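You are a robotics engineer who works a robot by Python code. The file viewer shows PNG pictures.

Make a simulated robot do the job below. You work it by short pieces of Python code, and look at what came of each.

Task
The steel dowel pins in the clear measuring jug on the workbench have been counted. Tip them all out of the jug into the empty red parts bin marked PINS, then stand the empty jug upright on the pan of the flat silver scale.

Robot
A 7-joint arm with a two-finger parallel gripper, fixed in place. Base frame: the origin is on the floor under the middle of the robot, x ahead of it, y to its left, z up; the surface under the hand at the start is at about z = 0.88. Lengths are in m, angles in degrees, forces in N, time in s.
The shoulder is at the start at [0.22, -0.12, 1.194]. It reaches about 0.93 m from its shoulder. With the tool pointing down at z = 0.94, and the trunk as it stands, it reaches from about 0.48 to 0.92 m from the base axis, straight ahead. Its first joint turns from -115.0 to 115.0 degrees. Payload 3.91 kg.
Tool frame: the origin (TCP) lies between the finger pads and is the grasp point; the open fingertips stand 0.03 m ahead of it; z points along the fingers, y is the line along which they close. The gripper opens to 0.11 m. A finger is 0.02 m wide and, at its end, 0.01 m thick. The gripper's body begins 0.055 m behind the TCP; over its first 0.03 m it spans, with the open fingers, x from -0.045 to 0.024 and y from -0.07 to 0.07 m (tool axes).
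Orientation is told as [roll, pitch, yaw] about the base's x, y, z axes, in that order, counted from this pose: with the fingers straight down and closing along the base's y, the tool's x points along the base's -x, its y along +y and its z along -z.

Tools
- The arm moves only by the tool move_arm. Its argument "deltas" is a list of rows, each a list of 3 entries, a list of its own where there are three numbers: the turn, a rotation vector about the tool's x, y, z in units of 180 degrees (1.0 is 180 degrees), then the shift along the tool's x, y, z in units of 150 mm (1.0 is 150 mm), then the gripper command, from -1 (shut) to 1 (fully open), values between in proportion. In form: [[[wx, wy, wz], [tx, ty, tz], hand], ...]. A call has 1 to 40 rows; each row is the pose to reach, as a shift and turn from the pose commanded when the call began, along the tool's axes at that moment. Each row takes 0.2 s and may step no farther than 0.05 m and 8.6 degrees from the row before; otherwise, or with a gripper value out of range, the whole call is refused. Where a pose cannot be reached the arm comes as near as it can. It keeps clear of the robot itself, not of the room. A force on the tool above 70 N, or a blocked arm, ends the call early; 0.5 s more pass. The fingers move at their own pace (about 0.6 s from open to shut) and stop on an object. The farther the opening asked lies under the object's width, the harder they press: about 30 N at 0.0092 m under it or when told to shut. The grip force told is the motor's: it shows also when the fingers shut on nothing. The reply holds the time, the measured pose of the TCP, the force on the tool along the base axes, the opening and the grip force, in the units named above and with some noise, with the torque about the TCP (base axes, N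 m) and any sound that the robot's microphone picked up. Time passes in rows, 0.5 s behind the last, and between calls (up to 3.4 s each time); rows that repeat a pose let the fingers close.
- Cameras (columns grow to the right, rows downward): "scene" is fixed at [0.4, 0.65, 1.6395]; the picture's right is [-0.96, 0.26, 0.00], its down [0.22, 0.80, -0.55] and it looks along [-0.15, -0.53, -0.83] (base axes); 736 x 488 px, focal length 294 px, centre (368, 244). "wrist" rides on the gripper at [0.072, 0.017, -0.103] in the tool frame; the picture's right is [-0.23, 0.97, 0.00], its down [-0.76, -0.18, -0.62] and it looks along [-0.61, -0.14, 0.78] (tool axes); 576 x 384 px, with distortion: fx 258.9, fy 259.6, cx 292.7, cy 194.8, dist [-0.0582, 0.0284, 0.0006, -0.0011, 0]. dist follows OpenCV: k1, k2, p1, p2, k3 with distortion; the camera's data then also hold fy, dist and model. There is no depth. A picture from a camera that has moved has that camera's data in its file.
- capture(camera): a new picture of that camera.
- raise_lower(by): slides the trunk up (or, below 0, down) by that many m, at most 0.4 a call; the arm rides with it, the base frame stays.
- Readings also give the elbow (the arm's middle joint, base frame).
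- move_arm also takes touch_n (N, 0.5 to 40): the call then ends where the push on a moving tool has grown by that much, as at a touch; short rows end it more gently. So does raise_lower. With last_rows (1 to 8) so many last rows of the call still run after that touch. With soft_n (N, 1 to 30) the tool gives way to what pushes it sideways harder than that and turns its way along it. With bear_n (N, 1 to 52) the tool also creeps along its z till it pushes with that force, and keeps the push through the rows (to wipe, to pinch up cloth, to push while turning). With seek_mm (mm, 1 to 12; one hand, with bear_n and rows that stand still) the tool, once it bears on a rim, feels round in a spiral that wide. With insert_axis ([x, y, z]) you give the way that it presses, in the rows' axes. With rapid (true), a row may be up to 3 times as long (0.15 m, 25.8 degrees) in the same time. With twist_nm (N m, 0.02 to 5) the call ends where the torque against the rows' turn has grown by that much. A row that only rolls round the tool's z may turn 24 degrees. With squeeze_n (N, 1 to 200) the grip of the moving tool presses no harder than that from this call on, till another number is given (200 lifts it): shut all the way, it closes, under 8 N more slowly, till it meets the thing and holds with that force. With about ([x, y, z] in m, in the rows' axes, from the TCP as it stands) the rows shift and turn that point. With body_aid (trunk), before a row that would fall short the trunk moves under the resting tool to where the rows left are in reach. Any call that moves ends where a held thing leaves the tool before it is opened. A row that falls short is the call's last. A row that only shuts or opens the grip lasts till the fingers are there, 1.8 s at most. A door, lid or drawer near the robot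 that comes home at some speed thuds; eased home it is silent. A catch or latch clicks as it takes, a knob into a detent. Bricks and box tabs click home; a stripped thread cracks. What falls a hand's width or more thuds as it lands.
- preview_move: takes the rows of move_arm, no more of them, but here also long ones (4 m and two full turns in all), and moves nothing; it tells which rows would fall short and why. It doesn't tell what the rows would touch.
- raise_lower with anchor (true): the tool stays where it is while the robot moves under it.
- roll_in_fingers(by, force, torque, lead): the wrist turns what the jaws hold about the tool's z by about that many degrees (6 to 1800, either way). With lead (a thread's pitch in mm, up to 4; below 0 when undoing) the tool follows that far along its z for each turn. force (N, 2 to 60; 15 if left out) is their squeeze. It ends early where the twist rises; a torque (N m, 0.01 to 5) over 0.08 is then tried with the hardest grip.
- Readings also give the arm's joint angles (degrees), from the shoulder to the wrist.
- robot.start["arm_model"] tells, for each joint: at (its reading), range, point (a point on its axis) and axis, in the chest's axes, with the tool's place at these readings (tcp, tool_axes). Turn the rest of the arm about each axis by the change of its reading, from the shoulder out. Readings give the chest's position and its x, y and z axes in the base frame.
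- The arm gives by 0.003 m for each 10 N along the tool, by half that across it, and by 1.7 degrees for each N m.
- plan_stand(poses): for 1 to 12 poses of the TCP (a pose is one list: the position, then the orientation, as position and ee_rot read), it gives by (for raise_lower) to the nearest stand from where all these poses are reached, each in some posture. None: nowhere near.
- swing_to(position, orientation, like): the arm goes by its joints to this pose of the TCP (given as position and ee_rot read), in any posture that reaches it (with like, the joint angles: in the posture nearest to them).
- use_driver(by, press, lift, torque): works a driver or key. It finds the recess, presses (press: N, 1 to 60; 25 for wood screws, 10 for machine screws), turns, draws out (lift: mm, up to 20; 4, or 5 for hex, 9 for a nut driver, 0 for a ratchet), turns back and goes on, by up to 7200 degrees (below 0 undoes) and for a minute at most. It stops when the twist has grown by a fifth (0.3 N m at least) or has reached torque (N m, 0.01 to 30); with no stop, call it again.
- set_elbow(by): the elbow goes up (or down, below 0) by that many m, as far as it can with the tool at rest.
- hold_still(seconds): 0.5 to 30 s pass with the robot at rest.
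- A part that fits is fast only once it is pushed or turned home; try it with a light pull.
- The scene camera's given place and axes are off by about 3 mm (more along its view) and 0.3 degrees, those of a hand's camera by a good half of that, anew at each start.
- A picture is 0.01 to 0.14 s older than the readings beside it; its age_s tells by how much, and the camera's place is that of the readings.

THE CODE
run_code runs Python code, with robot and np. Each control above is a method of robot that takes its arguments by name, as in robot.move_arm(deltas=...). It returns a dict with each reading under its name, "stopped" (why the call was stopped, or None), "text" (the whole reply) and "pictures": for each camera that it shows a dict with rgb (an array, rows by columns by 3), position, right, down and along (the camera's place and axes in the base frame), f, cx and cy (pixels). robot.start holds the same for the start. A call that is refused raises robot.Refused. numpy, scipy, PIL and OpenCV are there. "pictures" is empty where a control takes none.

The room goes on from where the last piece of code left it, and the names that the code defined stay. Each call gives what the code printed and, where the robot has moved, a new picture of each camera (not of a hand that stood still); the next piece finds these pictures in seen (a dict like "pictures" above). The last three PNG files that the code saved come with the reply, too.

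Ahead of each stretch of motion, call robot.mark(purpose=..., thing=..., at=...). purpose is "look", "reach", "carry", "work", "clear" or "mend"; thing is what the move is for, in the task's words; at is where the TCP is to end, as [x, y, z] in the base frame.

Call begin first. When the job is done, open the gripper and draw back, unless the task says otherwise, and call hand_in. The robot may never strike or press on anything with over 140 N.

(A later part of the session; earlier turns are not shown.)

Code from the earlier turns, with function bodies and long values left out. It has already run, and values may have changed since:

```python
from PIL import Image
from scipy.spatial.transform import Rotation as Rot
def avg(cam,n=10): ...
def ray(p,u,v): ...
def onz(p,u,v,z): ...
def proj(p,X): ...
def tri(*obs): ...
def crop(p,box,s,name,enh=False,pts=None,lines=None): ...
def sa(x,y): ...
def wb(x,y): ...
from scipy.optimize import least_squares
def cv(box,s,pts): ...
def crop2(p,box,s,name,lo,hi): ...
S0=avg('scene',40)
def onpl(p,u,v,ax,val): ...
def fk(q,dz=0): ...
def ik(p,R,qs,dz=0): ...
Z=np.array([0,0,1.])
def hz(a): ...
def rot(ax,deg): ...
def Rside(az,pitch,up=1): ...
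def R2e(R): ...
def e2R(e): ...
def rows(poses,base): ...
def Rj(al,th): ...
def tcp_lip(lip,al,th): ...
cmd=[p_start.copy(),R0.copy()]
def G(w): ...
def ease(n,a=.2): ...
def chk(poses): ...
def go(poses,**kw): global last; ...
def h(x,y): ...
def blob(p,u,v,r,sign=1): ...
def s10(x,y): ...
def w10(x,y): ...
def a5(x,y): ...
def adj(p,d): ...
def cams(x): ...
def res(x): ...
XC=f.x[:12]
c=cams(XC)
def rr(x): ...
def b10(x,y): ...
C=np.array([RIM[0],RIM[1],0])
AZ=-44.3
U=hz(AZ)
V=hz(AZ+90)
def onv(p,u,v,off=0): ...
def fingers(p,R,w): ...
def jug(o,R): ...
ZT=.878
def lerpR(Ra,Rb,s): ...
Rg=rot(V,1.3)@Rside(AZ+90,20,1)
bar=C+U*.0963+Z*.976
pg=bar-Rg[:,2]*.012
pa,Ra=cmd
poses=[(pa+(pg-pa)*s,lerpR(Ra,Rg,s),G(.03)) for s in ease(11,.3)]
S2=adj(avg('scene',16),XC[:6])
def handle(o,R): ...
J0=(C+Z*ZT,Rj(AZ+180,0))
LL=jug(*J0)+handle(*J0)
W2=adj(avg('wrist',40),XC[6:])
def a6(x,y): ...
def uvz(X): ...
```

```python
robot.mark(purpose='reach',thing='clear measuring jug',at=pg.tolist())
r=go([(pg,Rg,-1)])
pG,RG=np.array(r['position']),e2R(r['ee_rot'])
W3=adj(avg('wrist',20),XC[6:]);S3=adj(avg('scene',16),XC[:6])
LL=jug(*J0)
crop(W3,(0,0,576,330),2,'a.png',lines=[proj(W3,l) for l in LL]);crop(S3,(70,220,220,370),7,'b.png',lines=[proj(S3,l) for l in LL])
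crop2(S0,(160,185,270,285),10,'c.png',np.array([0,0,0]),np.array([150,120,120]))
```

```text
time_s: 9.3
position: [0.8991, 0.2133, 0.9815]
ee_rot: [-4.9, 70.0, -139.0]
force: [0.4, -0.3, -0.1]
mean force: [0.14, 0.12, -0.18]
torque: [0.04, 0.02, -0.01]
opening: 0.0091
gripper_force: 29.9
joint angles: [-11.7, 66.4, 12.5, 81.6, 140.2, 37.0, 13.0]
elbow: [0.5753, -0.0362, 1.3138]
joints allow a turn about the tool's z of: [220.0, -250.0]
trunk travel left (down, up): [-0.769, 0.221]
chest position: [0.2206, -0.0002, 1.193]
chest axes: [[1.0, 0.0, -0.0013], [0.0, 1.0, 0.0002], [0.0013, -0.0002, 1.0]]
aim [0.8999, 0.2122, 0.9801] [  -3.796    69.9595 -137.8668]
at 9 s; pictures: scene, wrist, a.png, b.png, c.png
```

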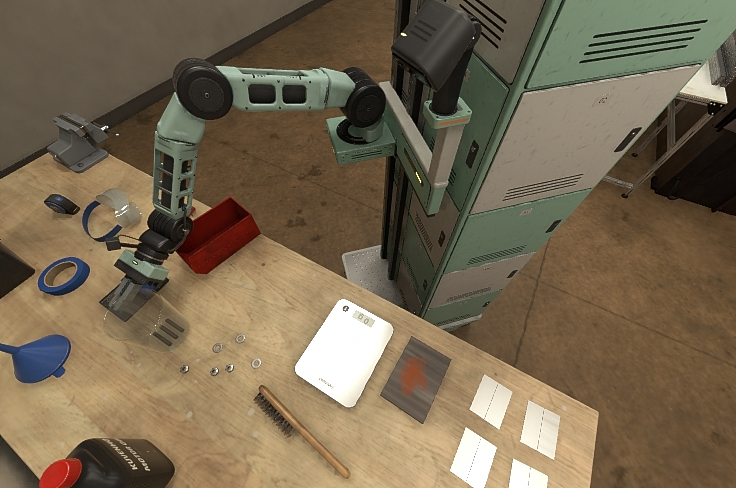

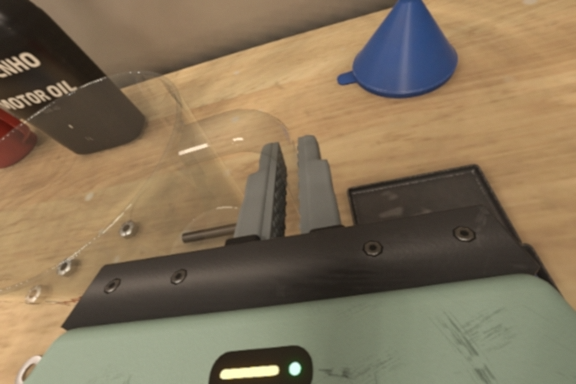

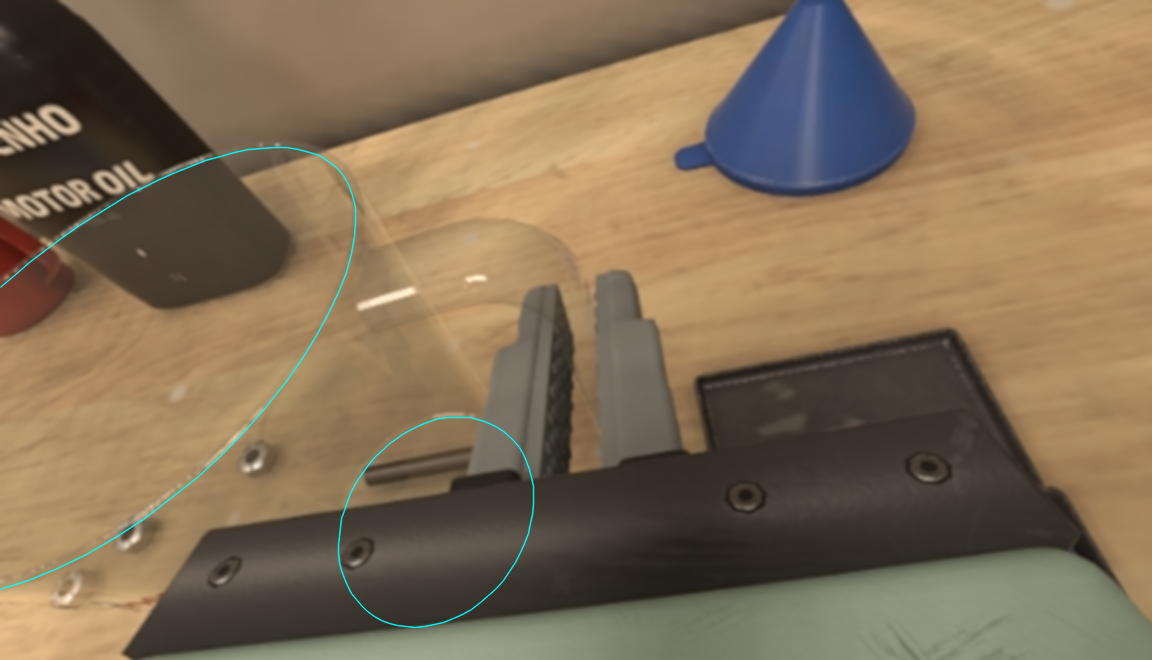

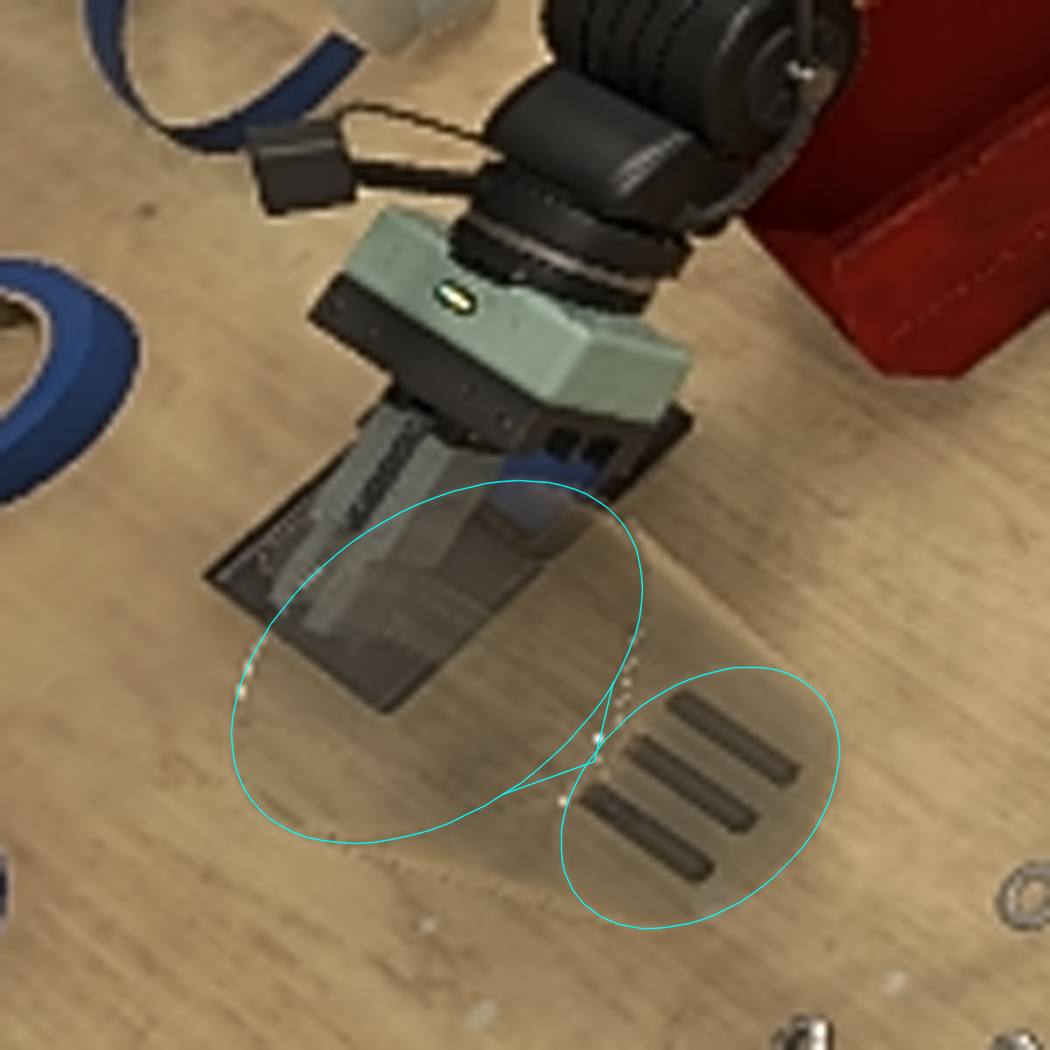

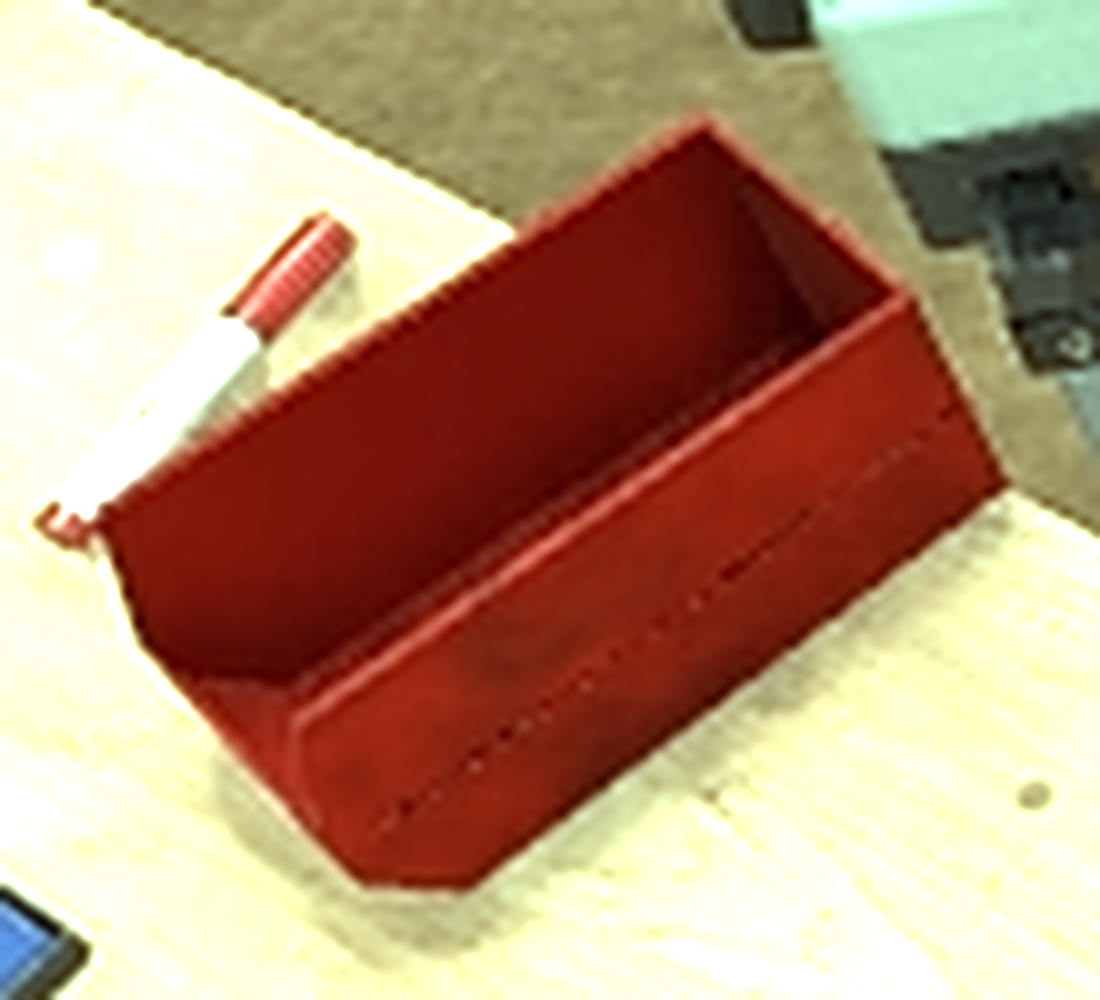

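```python
def c10(x,y): return cv((160,185),10,[(x,y)])[0]
def binpts(x):
    o=np.array([x[0],x[1],0]);a=hz(x[2]);b=hz(x[2]+90);w,L,zt,Lb,Lf,zf=x[3:]
    P_=lambda l,s,z:o+a*l+b*s*w/2+Z*z
    return dict(A=P_(0,1,zt),B=P_(0,-1,zt),C=P_(L,1,zt),D=P_(L,-1,zt),E=P_(0,1,ZT),F=P_(Lb,1,ZT),G=P_(Lf,1,zf),H=P_(Lf,-1,zf))
oS=dict(A=(915,292),B=(705,110),C=(297,722),D=(95,512),E=(1010,485),F=(470,888),G=(365,885))
oW=dict(A=(152,277),B=(58,404),C=(485,483),D=(378,576),E=(217,180),F=(502,378),G=(518,425))
def rb(x):
    B=binpts(x);return np.concatenate([proj(c['S'],B[k])[0]-c10(*q) for k,q in oS.items()]+[proj(c['W0'],B[k])[0]-wb(*q)[1:] for k,q in oW.items()])
f=least_squares(rb,[.616,-.012,34,.1,.195,.98,.19,.21,.92]);BN=f.x;print(BN,f.fun.round(1));BP=binpts(BN);print(BP)
BA=hz(BN[2]);BB=hz(BN[2]+90);BO=np.array([BN[0],BN[1],0])
def s7(x,y): return cv((270,280),7,[(x,y)])[0]
def w4(x,y): return cv((280,0),4,[(x,y)])[0]
for a,b in [((342,686),(553,125)),((444,752),(633,24))]: print('logo',*tri((c['S'],*s7(*a)),(c['W0'],*w4(*b))))
```

```text
[ 0.62   -0.0194 33.5717  0.105   0.1964  0.9741  0.1953  0.2124  0.9104] [-1.  -0.1 -0.7  0.7 -0.4  0.3 -0.1  0.1 -0.3 -0.  -0.6  0.6 -0.8 -0.5 -0.5 -0.4 -0.1 -0.6 -0.3  0.  -0.5  0.   0.1 -0.4 -0.  -1.3  0.1 -0.8]
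{'A': array([0.591 , 0.0243, 0.9741]), 'B': array([ 0.6491, -0.0631,  0.9741]), 'C': array([0.7546, 0.1329, 0.9741]), 'D': array([0.8127, 0.0455, 0.9741]), 'E': array([0.591 , 0.0243, 0.878 ]), 'F': array([0.7538, 0.1324, 0.878 ]), 'G': array([0.768 , 0.1418, 0.9104]), 'H': array([0.8261, 0.0544, 0.9104])}
logo [0.4829 0.4989 0.8978] [0.0006, 0.0006]
logo [0.4548 0.5273 0.8976] [0.0012, 0.0012]
at 9 s; pictures: none, as the robot has not moved
```

```python
LIP=np.array([.071,0,.144])
Gp=J0[1].T@(pG-J0[0]);GR=J0[1].T@RG
def jugpose(p,R):
    RJ=R@GR.T;return p-RJ@Gp,RJ
def look(n=12,box=(70,150,300,370),s=5):
    w=adj(avg('wrist',n),XC[6:]);sc=adj(avg('scene',n),XC[:6])
    J=jugpose(np.array(last['position']),e2R(last['ee_rot']));LL=jug(*J)+[np.array([BP[k] for k in 'CABD'])]
    def pr(p,l):
        l=np.concatenate([np.linspace(a,b,6) for a,b in zip(l[:-1],l[1:])]);d=l-p['position'];k=d@p['along']/np.linalg.norm(d,axis=1)>.55
        return proj(p,l[k]) if k.any() else np.zeros((2,2))
    crop(w,(0,0,576,384),2,'a.png',lines=[pr(w,l) for l in LL]);crop(sc,box,s,'b.png',lines=[pr(sc,l) for l in LL])
    print('jug',J[0],'up',J[1][:,2],'lip',J[0]+J[1]@LIP);return w,sc
robot.mark(purpose='carry',thing='clear measuring jug',at=(pg+Z*.05).tolist())
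go([(pg+Z*.05*s,Rg,-1) for s in ease(6,.4)])
W4,S4=look()
```

```text
time_s: 10.9
position: [0.9, 0.2122, 1.0317]
ee_rot: [-3.7, 69.8, -137.9]
force: [0.4, -0.1, -3.3]
torque: [-0.19, -0.18, 0.03]
opening: 0.009
gripper_force: 30.2
joint angles: [-10.9, 60.4, 13.5, 84.5, 139.1, 34.0, 14.9]
elbow: [0.5614, -0.0457, 1.3498]
joints allow a turn about the tool's z of: [210.0, -260.0]
trunk travel left (down, up): [-0.769, 0.221]
chest position: [0.2207, -0.0002, 1.193]
chest axes: [[1.0, 0.0, -0.0013], [0.0, 1.0, 0.0002], [0.0013, -0.0002, 1.0]]
aim [0.8999, 0.2122, 1.0301] [  -3.796    69.9595 -137.8668]
jug [0.8399 0.2858 0.9275] up [-0.0022  0.0077  1.    ] lip [0.7888 0.3365 1.071 ]
at 11 s; pictures: scene, wrist, a.png, b.png
```

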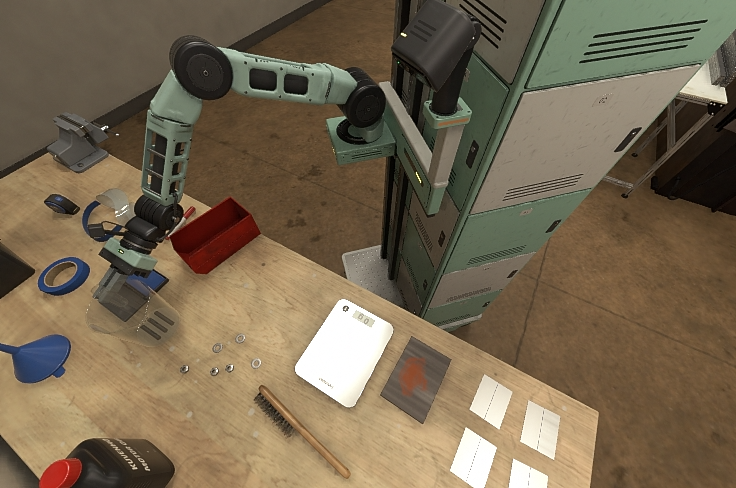

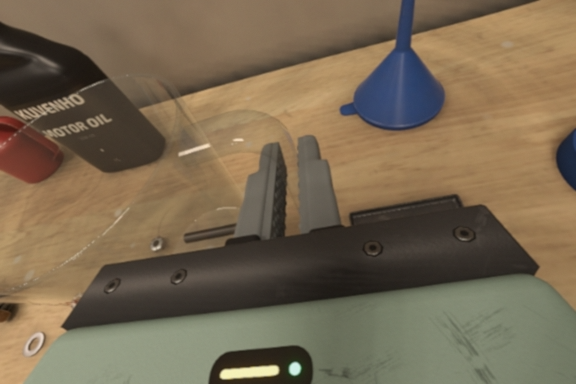

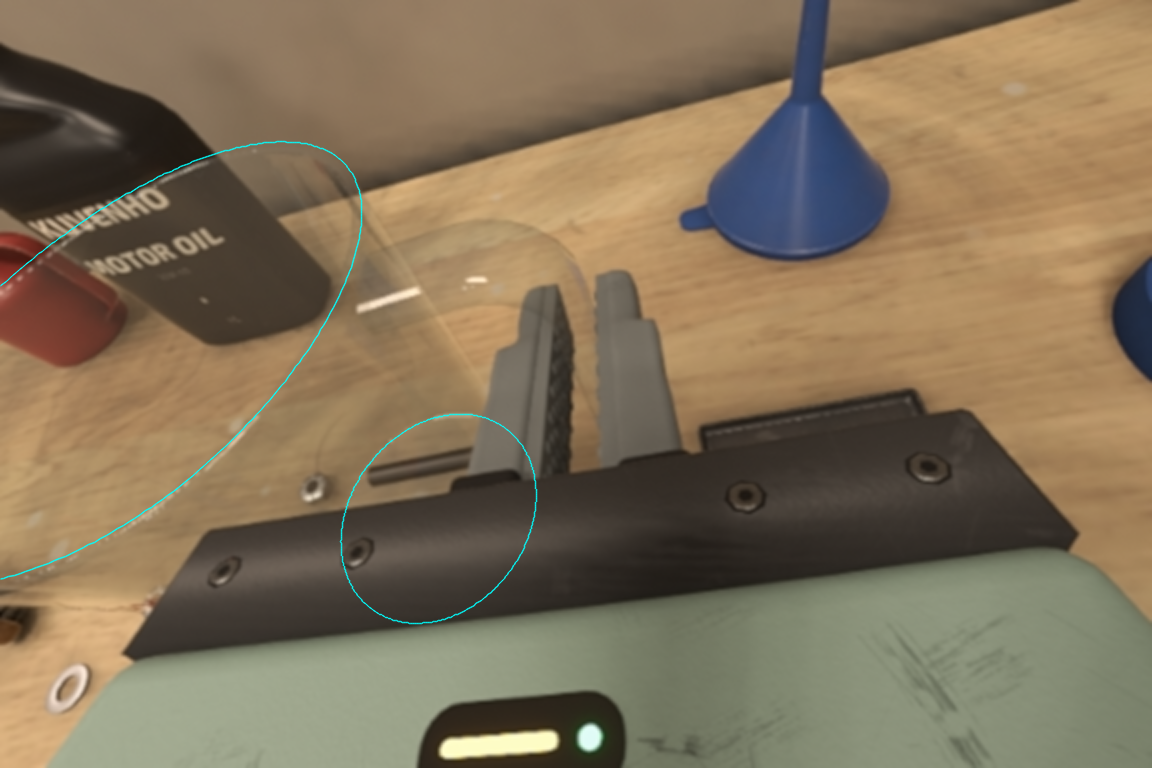

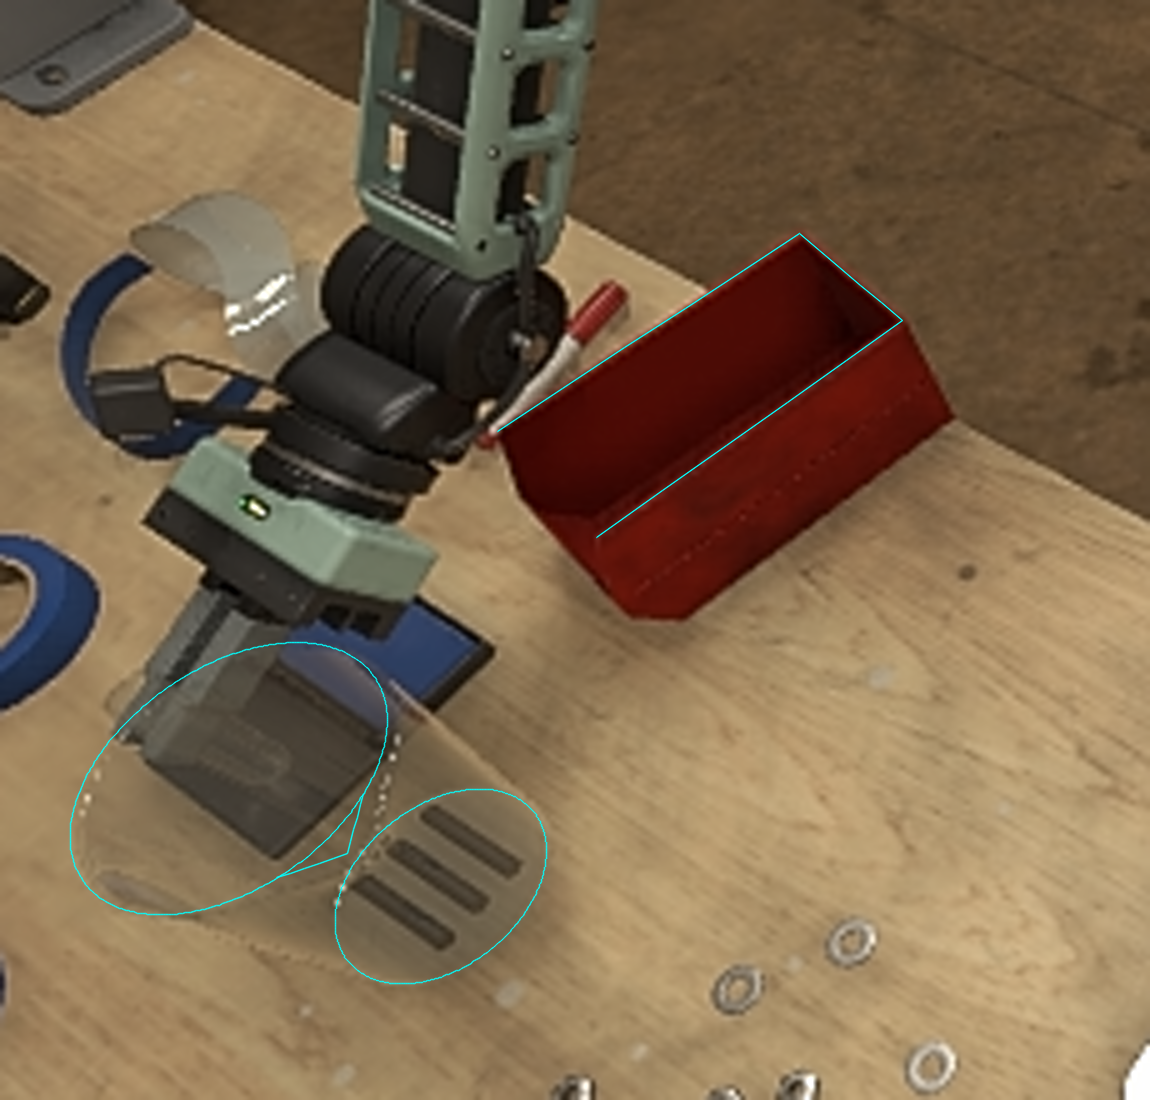

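```python
from scipy.spatial import cKDTree
def quad(a,b,c_,d,n=50):
    s=np.linspace(0,1,n)[:,None,None];t=np.linspace(0,1,n)[None,:,None]
    return ((a*(1-s)+b*s)*(1-t)+(d*(1-s)+c_*s)*t).reshape(-1,3)
dn=lambda p:np.r_[p[:2],ZT]
BINC=np.concatenate([quad(BP[a],BP[b],dn(BP[b]),dn(BP[a])) for a,b in('AB','AC','BD','CG','DH','GH')]);KD=cKDTree(BINC)
t=np.linspace(-np.pi,np.pi,90)
JC=np.concatenate([np.stack([(r:=.0484+.0104*s+.012*s**3*np.exp(-(t/.4)**2))*np.cos(t),r*np.sin(t),t*0+.144*s],1) for s in np.linspace(0,1,25)]+[np.stack([r*np.cos(t),r*np.sin(t),t*0],1) for r in(.01,.02,.03,.04)])
HC=np.array([[x,y,z] for x in(-.05,0,.03) for y in(-.07,0,.07) for z in(-.055,-.1,-.15,-.2,-.25)]+[[.1,y,z] for y in(0,.04) for z in(-.095,-.135)])
def clear(p,R):
    o,RJ=jugpose(p,R);X=JC@RJ.T+o;H=HC@R.T+p
    return np.array([KD.query(X)[0].min(),X[:,2].min()-ZT,KD.query(H)[0].min()])
AL=BN[2]+180;LP=BO+BA*.125
def lipz(th): return .972+.052*np.clip((100-th)/45,0,2)**1.6
def pour(th): return tcp_lip(LP+Z*lipz(th),AL,th)
CM=np.array([0,0,.07])
def tcp_c(cc,al,th):
    R=Rj(al,th);o=np.array(cc)-R@CM;return o+R@Gp,R@GR,-1
o,RJ=jugpose(*cmd);c0=o+RJ@CM
o,RJ=jugpose(*pour(55)[:2]);c1=o+RJ@CM;print(c0,c1)
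carry=[tcp_c(c0+(c1-c0)*s+Z*.018*np.sin(np.pi*s),AZ+180+(AL-AZ-180)*s,55*s**1.2) for s in ease(20,.25)]
pr=[pour(55+65*s) for s in ease(20,.25)]
q=np.array(last['joint angles'])
for p,R,g in (carry+pr)[1::2]:
    q,e=ik(p,R,q);print(p,clear(p,R),q.round(0),round(e,1))
print(chk(carry+pr));print(robot.preview_move(deltas=rows(carry+pr,cmd))['text'])
```

```text
[0.8396 0.2863 0.996 ] [0.8086 0.1058 1.0397]
[0.9014 0.2097 1.0333] [0.1095 0.05   0.0656] [ -9.  61.  15.  83. 133.  34.  18.] 0.0
[0.9048 0.2036 1.0462] [0.0973 0.0555 0.0671] [ -8.  61.  15.  80. 119.  34.  25.] 0.0
[0.9066 0.1954 1.0671] [0.0809 0.0631 0.0826] [ -7.  60.  11.  76. 103.  40.  34.] 0.0
[0.9038 0.1873 1.0876] [0.0687 0.0696 0.0982] [-7. 60.  8. 72. 92. 49. 36.] 0.0
[0.8961 0.1782 1.105 ] [0.0567 0.0742 0.0974] [-6. 61.  7. 67. 84. 57. 33.] 0.0
[0.8839 0.1665 1.1187] [0.0463 0.0771 0.1019] [-5. 62.  6. 64. 78. 66. 27.] 0.0
[0.8683 0.1509 1.1283] [0.038  0.0788 0.1006] [-3. 63.  7. 60. 74. 76. 20.] 0.0
[0.8516 0.1315 1.1341] [0.0347 0.0802 0.1002] [-1. 65.  8. 56. 69. 85. 12.] 0.0
[0.8409 0.1169 1.1363] [0.0351 0.0814 0.1007] [-0. 66.  8. 54. 67. 91.  6.] 0.0
[0.8373 0.1115 1.1368] [0.0356 0.0819 0.101 ] [ 0. 67.  9. 53. 66. 93.  5.] 0.0
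[0.8344 0.1096 1.1375] [0.0355 0.0828 0.1006] [ 1. 66.  9. 55. 66. 92.  2.] 0.0
[0.8252 0.1035 1.1393] [0.0349 0.086  0.0996] [ 2. 64. 10. 60. 67. 91. -6.] 0.0
[0.809  0.0927 1.1414] [0.0341 0.0934 0.0986] [  5.  62.  12.  67.  68.  90. -17.] 0.0
[0.7902 0.0803 1.1427] [0.0341 0.1039 0.0986] [  7.  59.  13.  74.  69.  90. -30.] 0.0
[0.7701 0.0669 1.1429] [0.0317 0.101  0.1005] [ 10.  58.  15.  80.  69.  91. -42.] 0.0
[0.749  0.0529 1.1425] [0.0275 0.0953 0.0948] [ 13.  57.  16.  85.  69.  92. -54.] 0.0
[0.7275 0.0387 1.1429] [0.0263 0.0943 0.0899] [ 16.  56.  18.  90.  68.  94. -65.] 0.0
[0.7071 0.0251 1.1407] [0.0255 0.0943 0.0842] [ 18.  56.  19.  94.  67.  95. -75.] 0.0
[0.6945 0.0167 1.1375] [0.0248 0.0943 0.0797] [ 20.  57.  20.  96.  66.  96. -82.] 0.0
[0.6904 0.014  1.1361] [0.0245 0.0943 0.078 ] [ 21.  57.  20.  96.  65.  96. -84.] 0.0
(np.float64(0.0133), np.float64(6.68))
every row is in reach
at 11 s; pictures: scene, wrist
```

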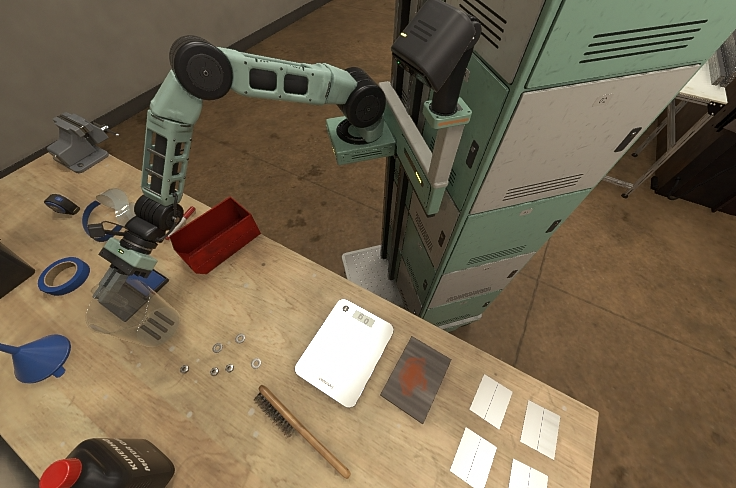

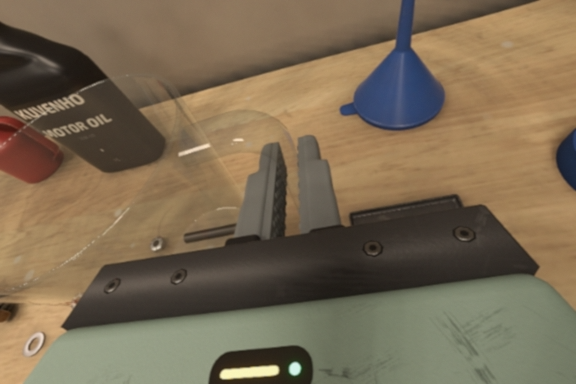

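```python
robot.mark(purpose='carry',thing='clear measuring jug',at=carry[-1][0].tolist())
go(carry)
W5,S5=look(box=(80,130,280,320))
```

```text
time_s: 15.3
position: [0.8372, 0.1104, 1.1383]
ee_rot: [76.4, 34.2, 9.3]
force: [0.1, -0.1, -3.4]
torque: [-0.05, -0.03, 0.01]
opening: 0.009
gripper_force: 30.3
joint angles: [3.5, 66.5, 16.0, 54.3, 60.5, 89.5, 5.5]
elbow: [0.5866, -0.1325, 1.3137]
joints allow a turn about the tool's z of: [170.0, -220.0]
trunk travel left (down, up): [-0.769, 0.221]
chest position: [0.2207, -0.0005, 1.193]
chest axes: [[1.0, 0.0, -0.0014], [0.0, 1.0, 0.0004], [0.0014, -0.0004, 1.0]]
aim [0.8373, 0.1115, 1.1368] [75.8402 34.1902  9.2356]
jug [0.8562 0.1374 1.0012] up [-0.6837 -0.4545  0.571 ] lip [0.7236 0.05   1.0252]
at 15 s; pictures: scene, wrist, a.png, b.png
```

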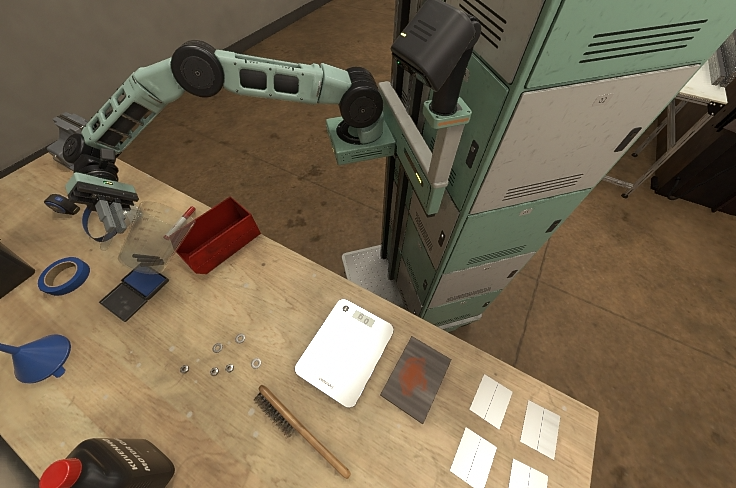

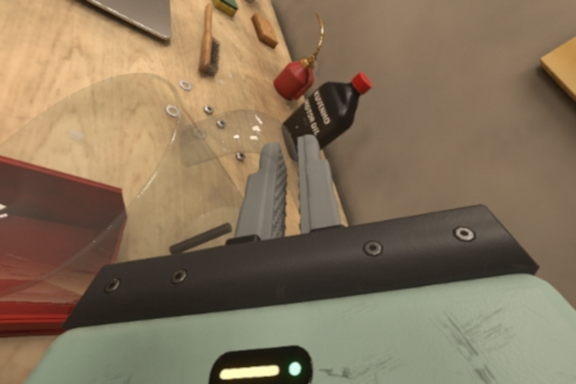

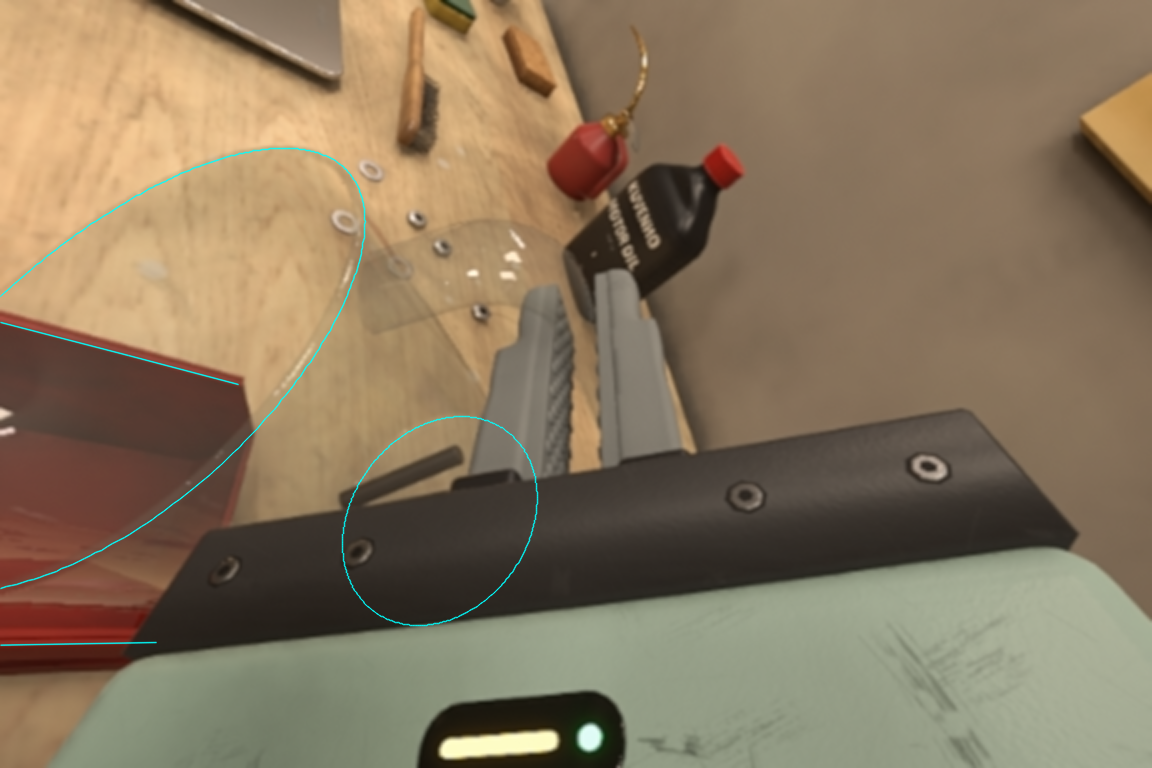

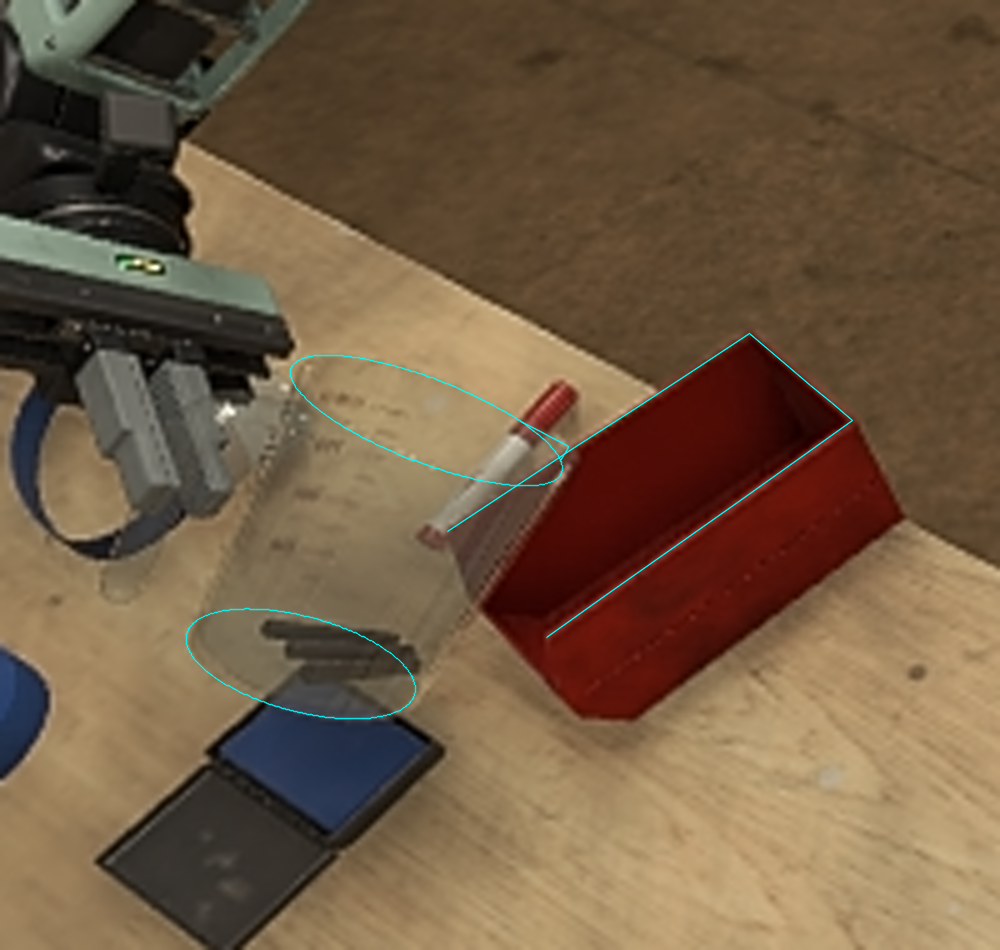

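```python
crop2(W5,(0,140,160,350),5,'a.png',np.array([0,0,0]),np.array([200,160,160]))
def bl(X): return np.array([(X-BO)@BA,(X-BO)@BB,X[2]])
X,e=tri((c['S'],*c10(*oS['C'])),(c['W0'],*wb(*oW['C'])[1:]),(W5,*h(243,378)[1:]));print(bl(X),e)
for q in [(0,311),(243,378),(0,640),(0,655),(0,672),(110,668)]: print(q,bl(onz(W5,*h(*q)[1:],X[2])))
```

```text
[0.1961 0.0547 0.9763] [0.001, 0.0004, 0.0013]
(0, 311) [0.1203 0.0555 0.9763]
(243, 378) [0.1974 0.0548 0.9763]
(0, 640) [ 0.1603 -0.0516  0.9763]
(0, 655) [ 0.1618 -0.0555  0.9763]
(0, 672) [ 0.1636 -0.0599  0.9763]
(110, 668) [ 0.1869 -0.0602  0.9763]
at 15 s; pictures: a.png
```

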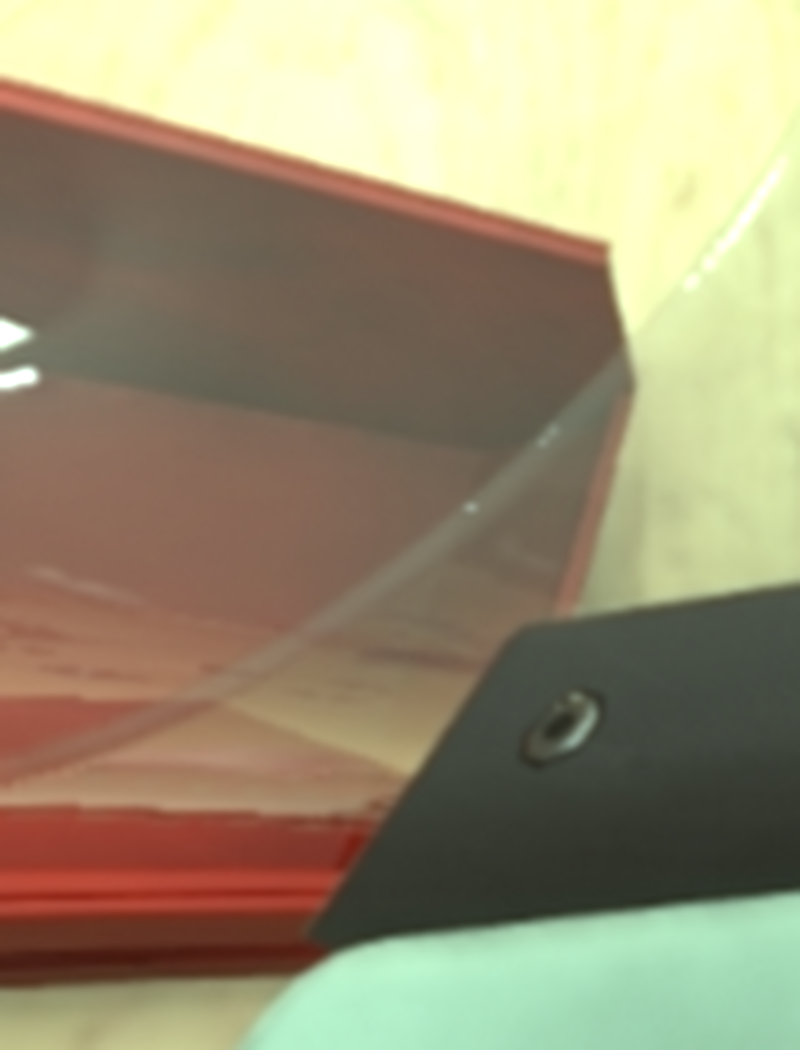

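```python
steps=np.array([1.5,3,4.5,5,5,5,4.5,4,3.5,3,2.5,2.2,2,2,2,2,2,2,2,2,2,1.8,1.5,1.2,.8]);ths=55+np.cumsum(steps);print(ths[-1])
pr=[pour(t_) for t_ in ths]
robot.mark(purpose='work',thing='steel dowel pins into the red parts bin',at=pr[-1][0].tolist())
go(pr)
W6,S6=look(box=(80,130,280,320))
```

```text
122.0
time_s: 20.8
position: [0.6853, 0.0119, 1.1359]
ee_rot: [101.5, -28.4, 10.8]
force: [0.1, 0.5, -2.0]
torque: [-0.06, 0.09, -0.02]
opening: 0.009
gripper_force: 29.8
joint angles: [26.4, 58.7, 27.8, 97.7, 60.6, 92.0, -84.5]
elbow: [0.5389, -0.2557, 1.366]
joints allow a turn about the tool's z of: [260.0, -140.0]
trunk travel left (down, up): [-0.769, 0.221]
chest position: [0.2207, 0.0003, 1.1929]
chest axes: [[1.0, 0.0, -0.0012], [0.0, 1.0, 0.0007], [0.0012, -0.0007, 1.0]]
aim [0.6856, 0.0108, 1.1343] [101.3617 -28.3069  10.7934]
jug [0.7942 0.0977 1.1104] up [-0.7054 -0.4686 -0.5319] lip [0.724  0.0512 0.9737]
at 21 s; pictures: scene, wrist, a.png, b.png
```

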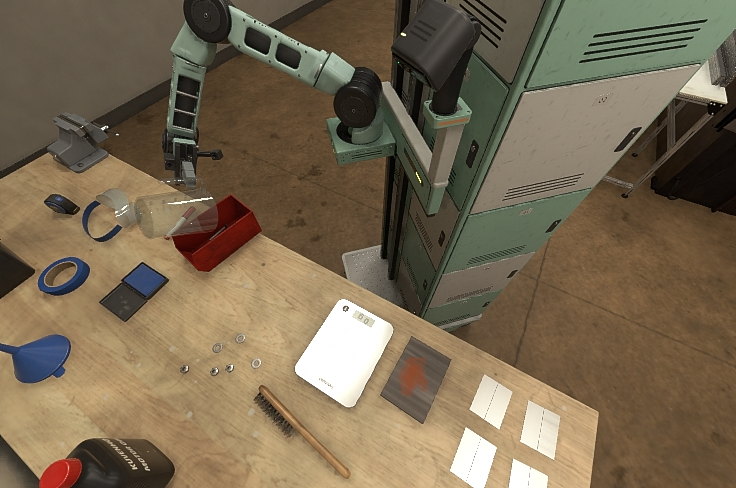

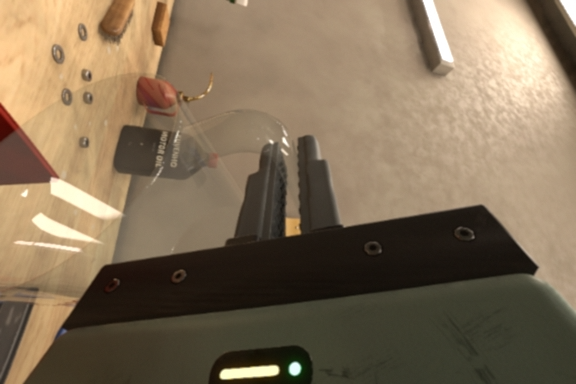

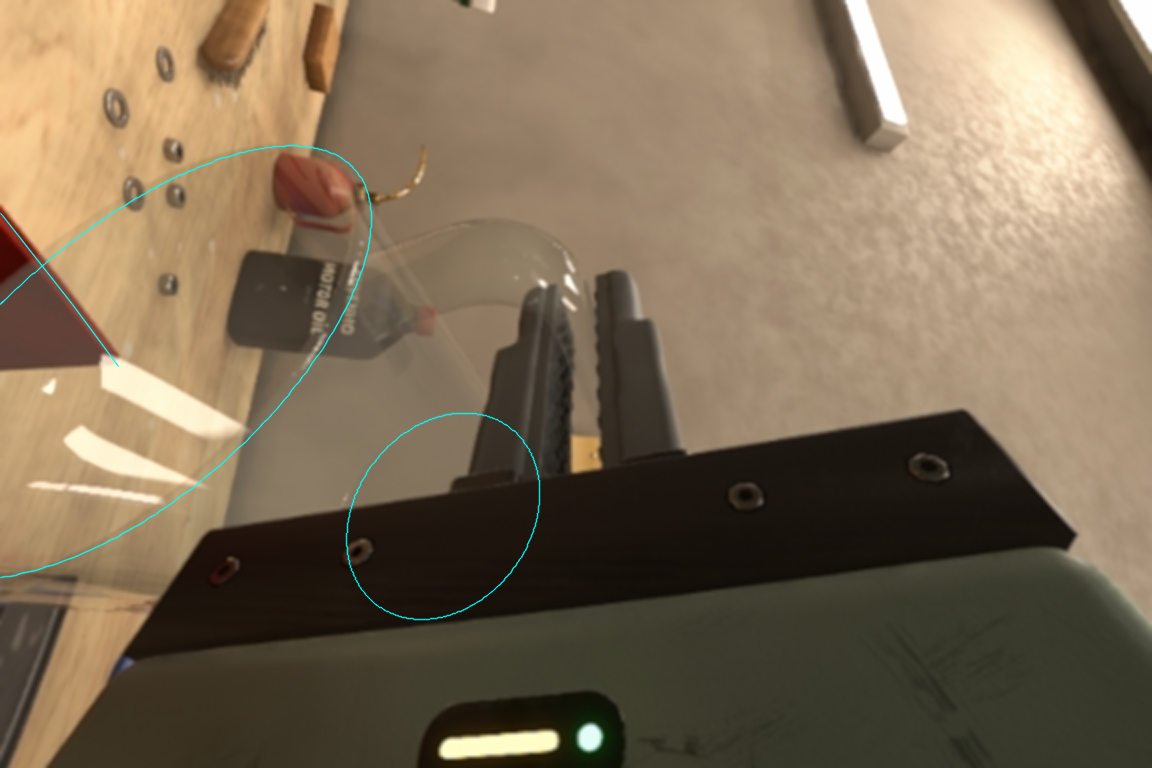

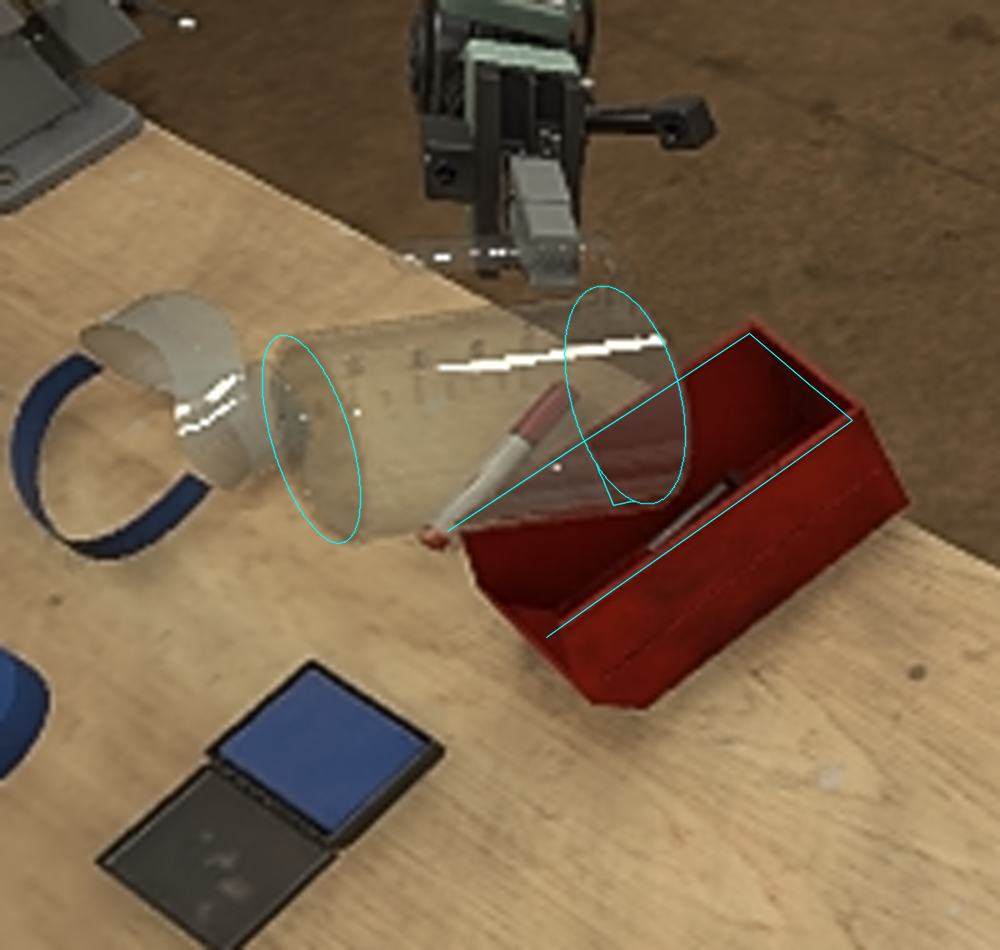

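```python
S6=adj(avg('scene',30),XC[:6])
crop2(S6,(160,185,270,285),10,'a.png',np.array([0,0,0]),np.array([150,120,120]))
d=np.abs(S6['rgbf']*np.median(S0['rgbf']/(S6['rgbf']+.1))-S0['rgbf']).max(2)
Image.fromarray((d*5).clip(0,255).astype(np.uint8)).resize((1472,976)).save('b.png')
ZS=.8977
E=[[(470,165),(185,585)],[(545,140),(845,305)],[(862,375),(605,860)],[(195,665),(525,885)]]
Ls=[[onz(c['S'],*s7(*q),ZS)[:2] for q in e] for e in E]
def isect(a,b):
    t=np.linalg.solve(np.stack([a[1]-a[0],b[0]-b[1]],1),b[0]-a[0]);return a[0]+t[0]*(a[1]-a[0])
SCN=np.array([isect(Ls[0],Ls[1]),isect(Ls[1],Ls[2]),isect(Ls[2],Ls[3]),isect(Ls[3],Ls[0])]);print(SCN,SCN.mean(0),np.linalg.norm(np.diff(SCN,axis=0),axis=1))
sv=(SCN[2]+SCN[3]-SCN[0]-SCN[1]);sv/=np.linalg.norm(sv);print(sv)
for q in [(530,200),(645,298)]: print((onz(c['S'],*s7(*q),ZS)[:2]-SCN.mean(0))@sv)
```

```text
[[0.3876 0.3143]
 [0.2703 0.4321]
 [0.4234 0.5846]
 [0.5418 0.4666]] [0.4058 0.4494] [0.1663 0.2161 0.1671]
[0.7102 0.704 ]
-0.08479638847095526
-0.0740094516708501
at 21 s; pictures: a.png, b.png
```

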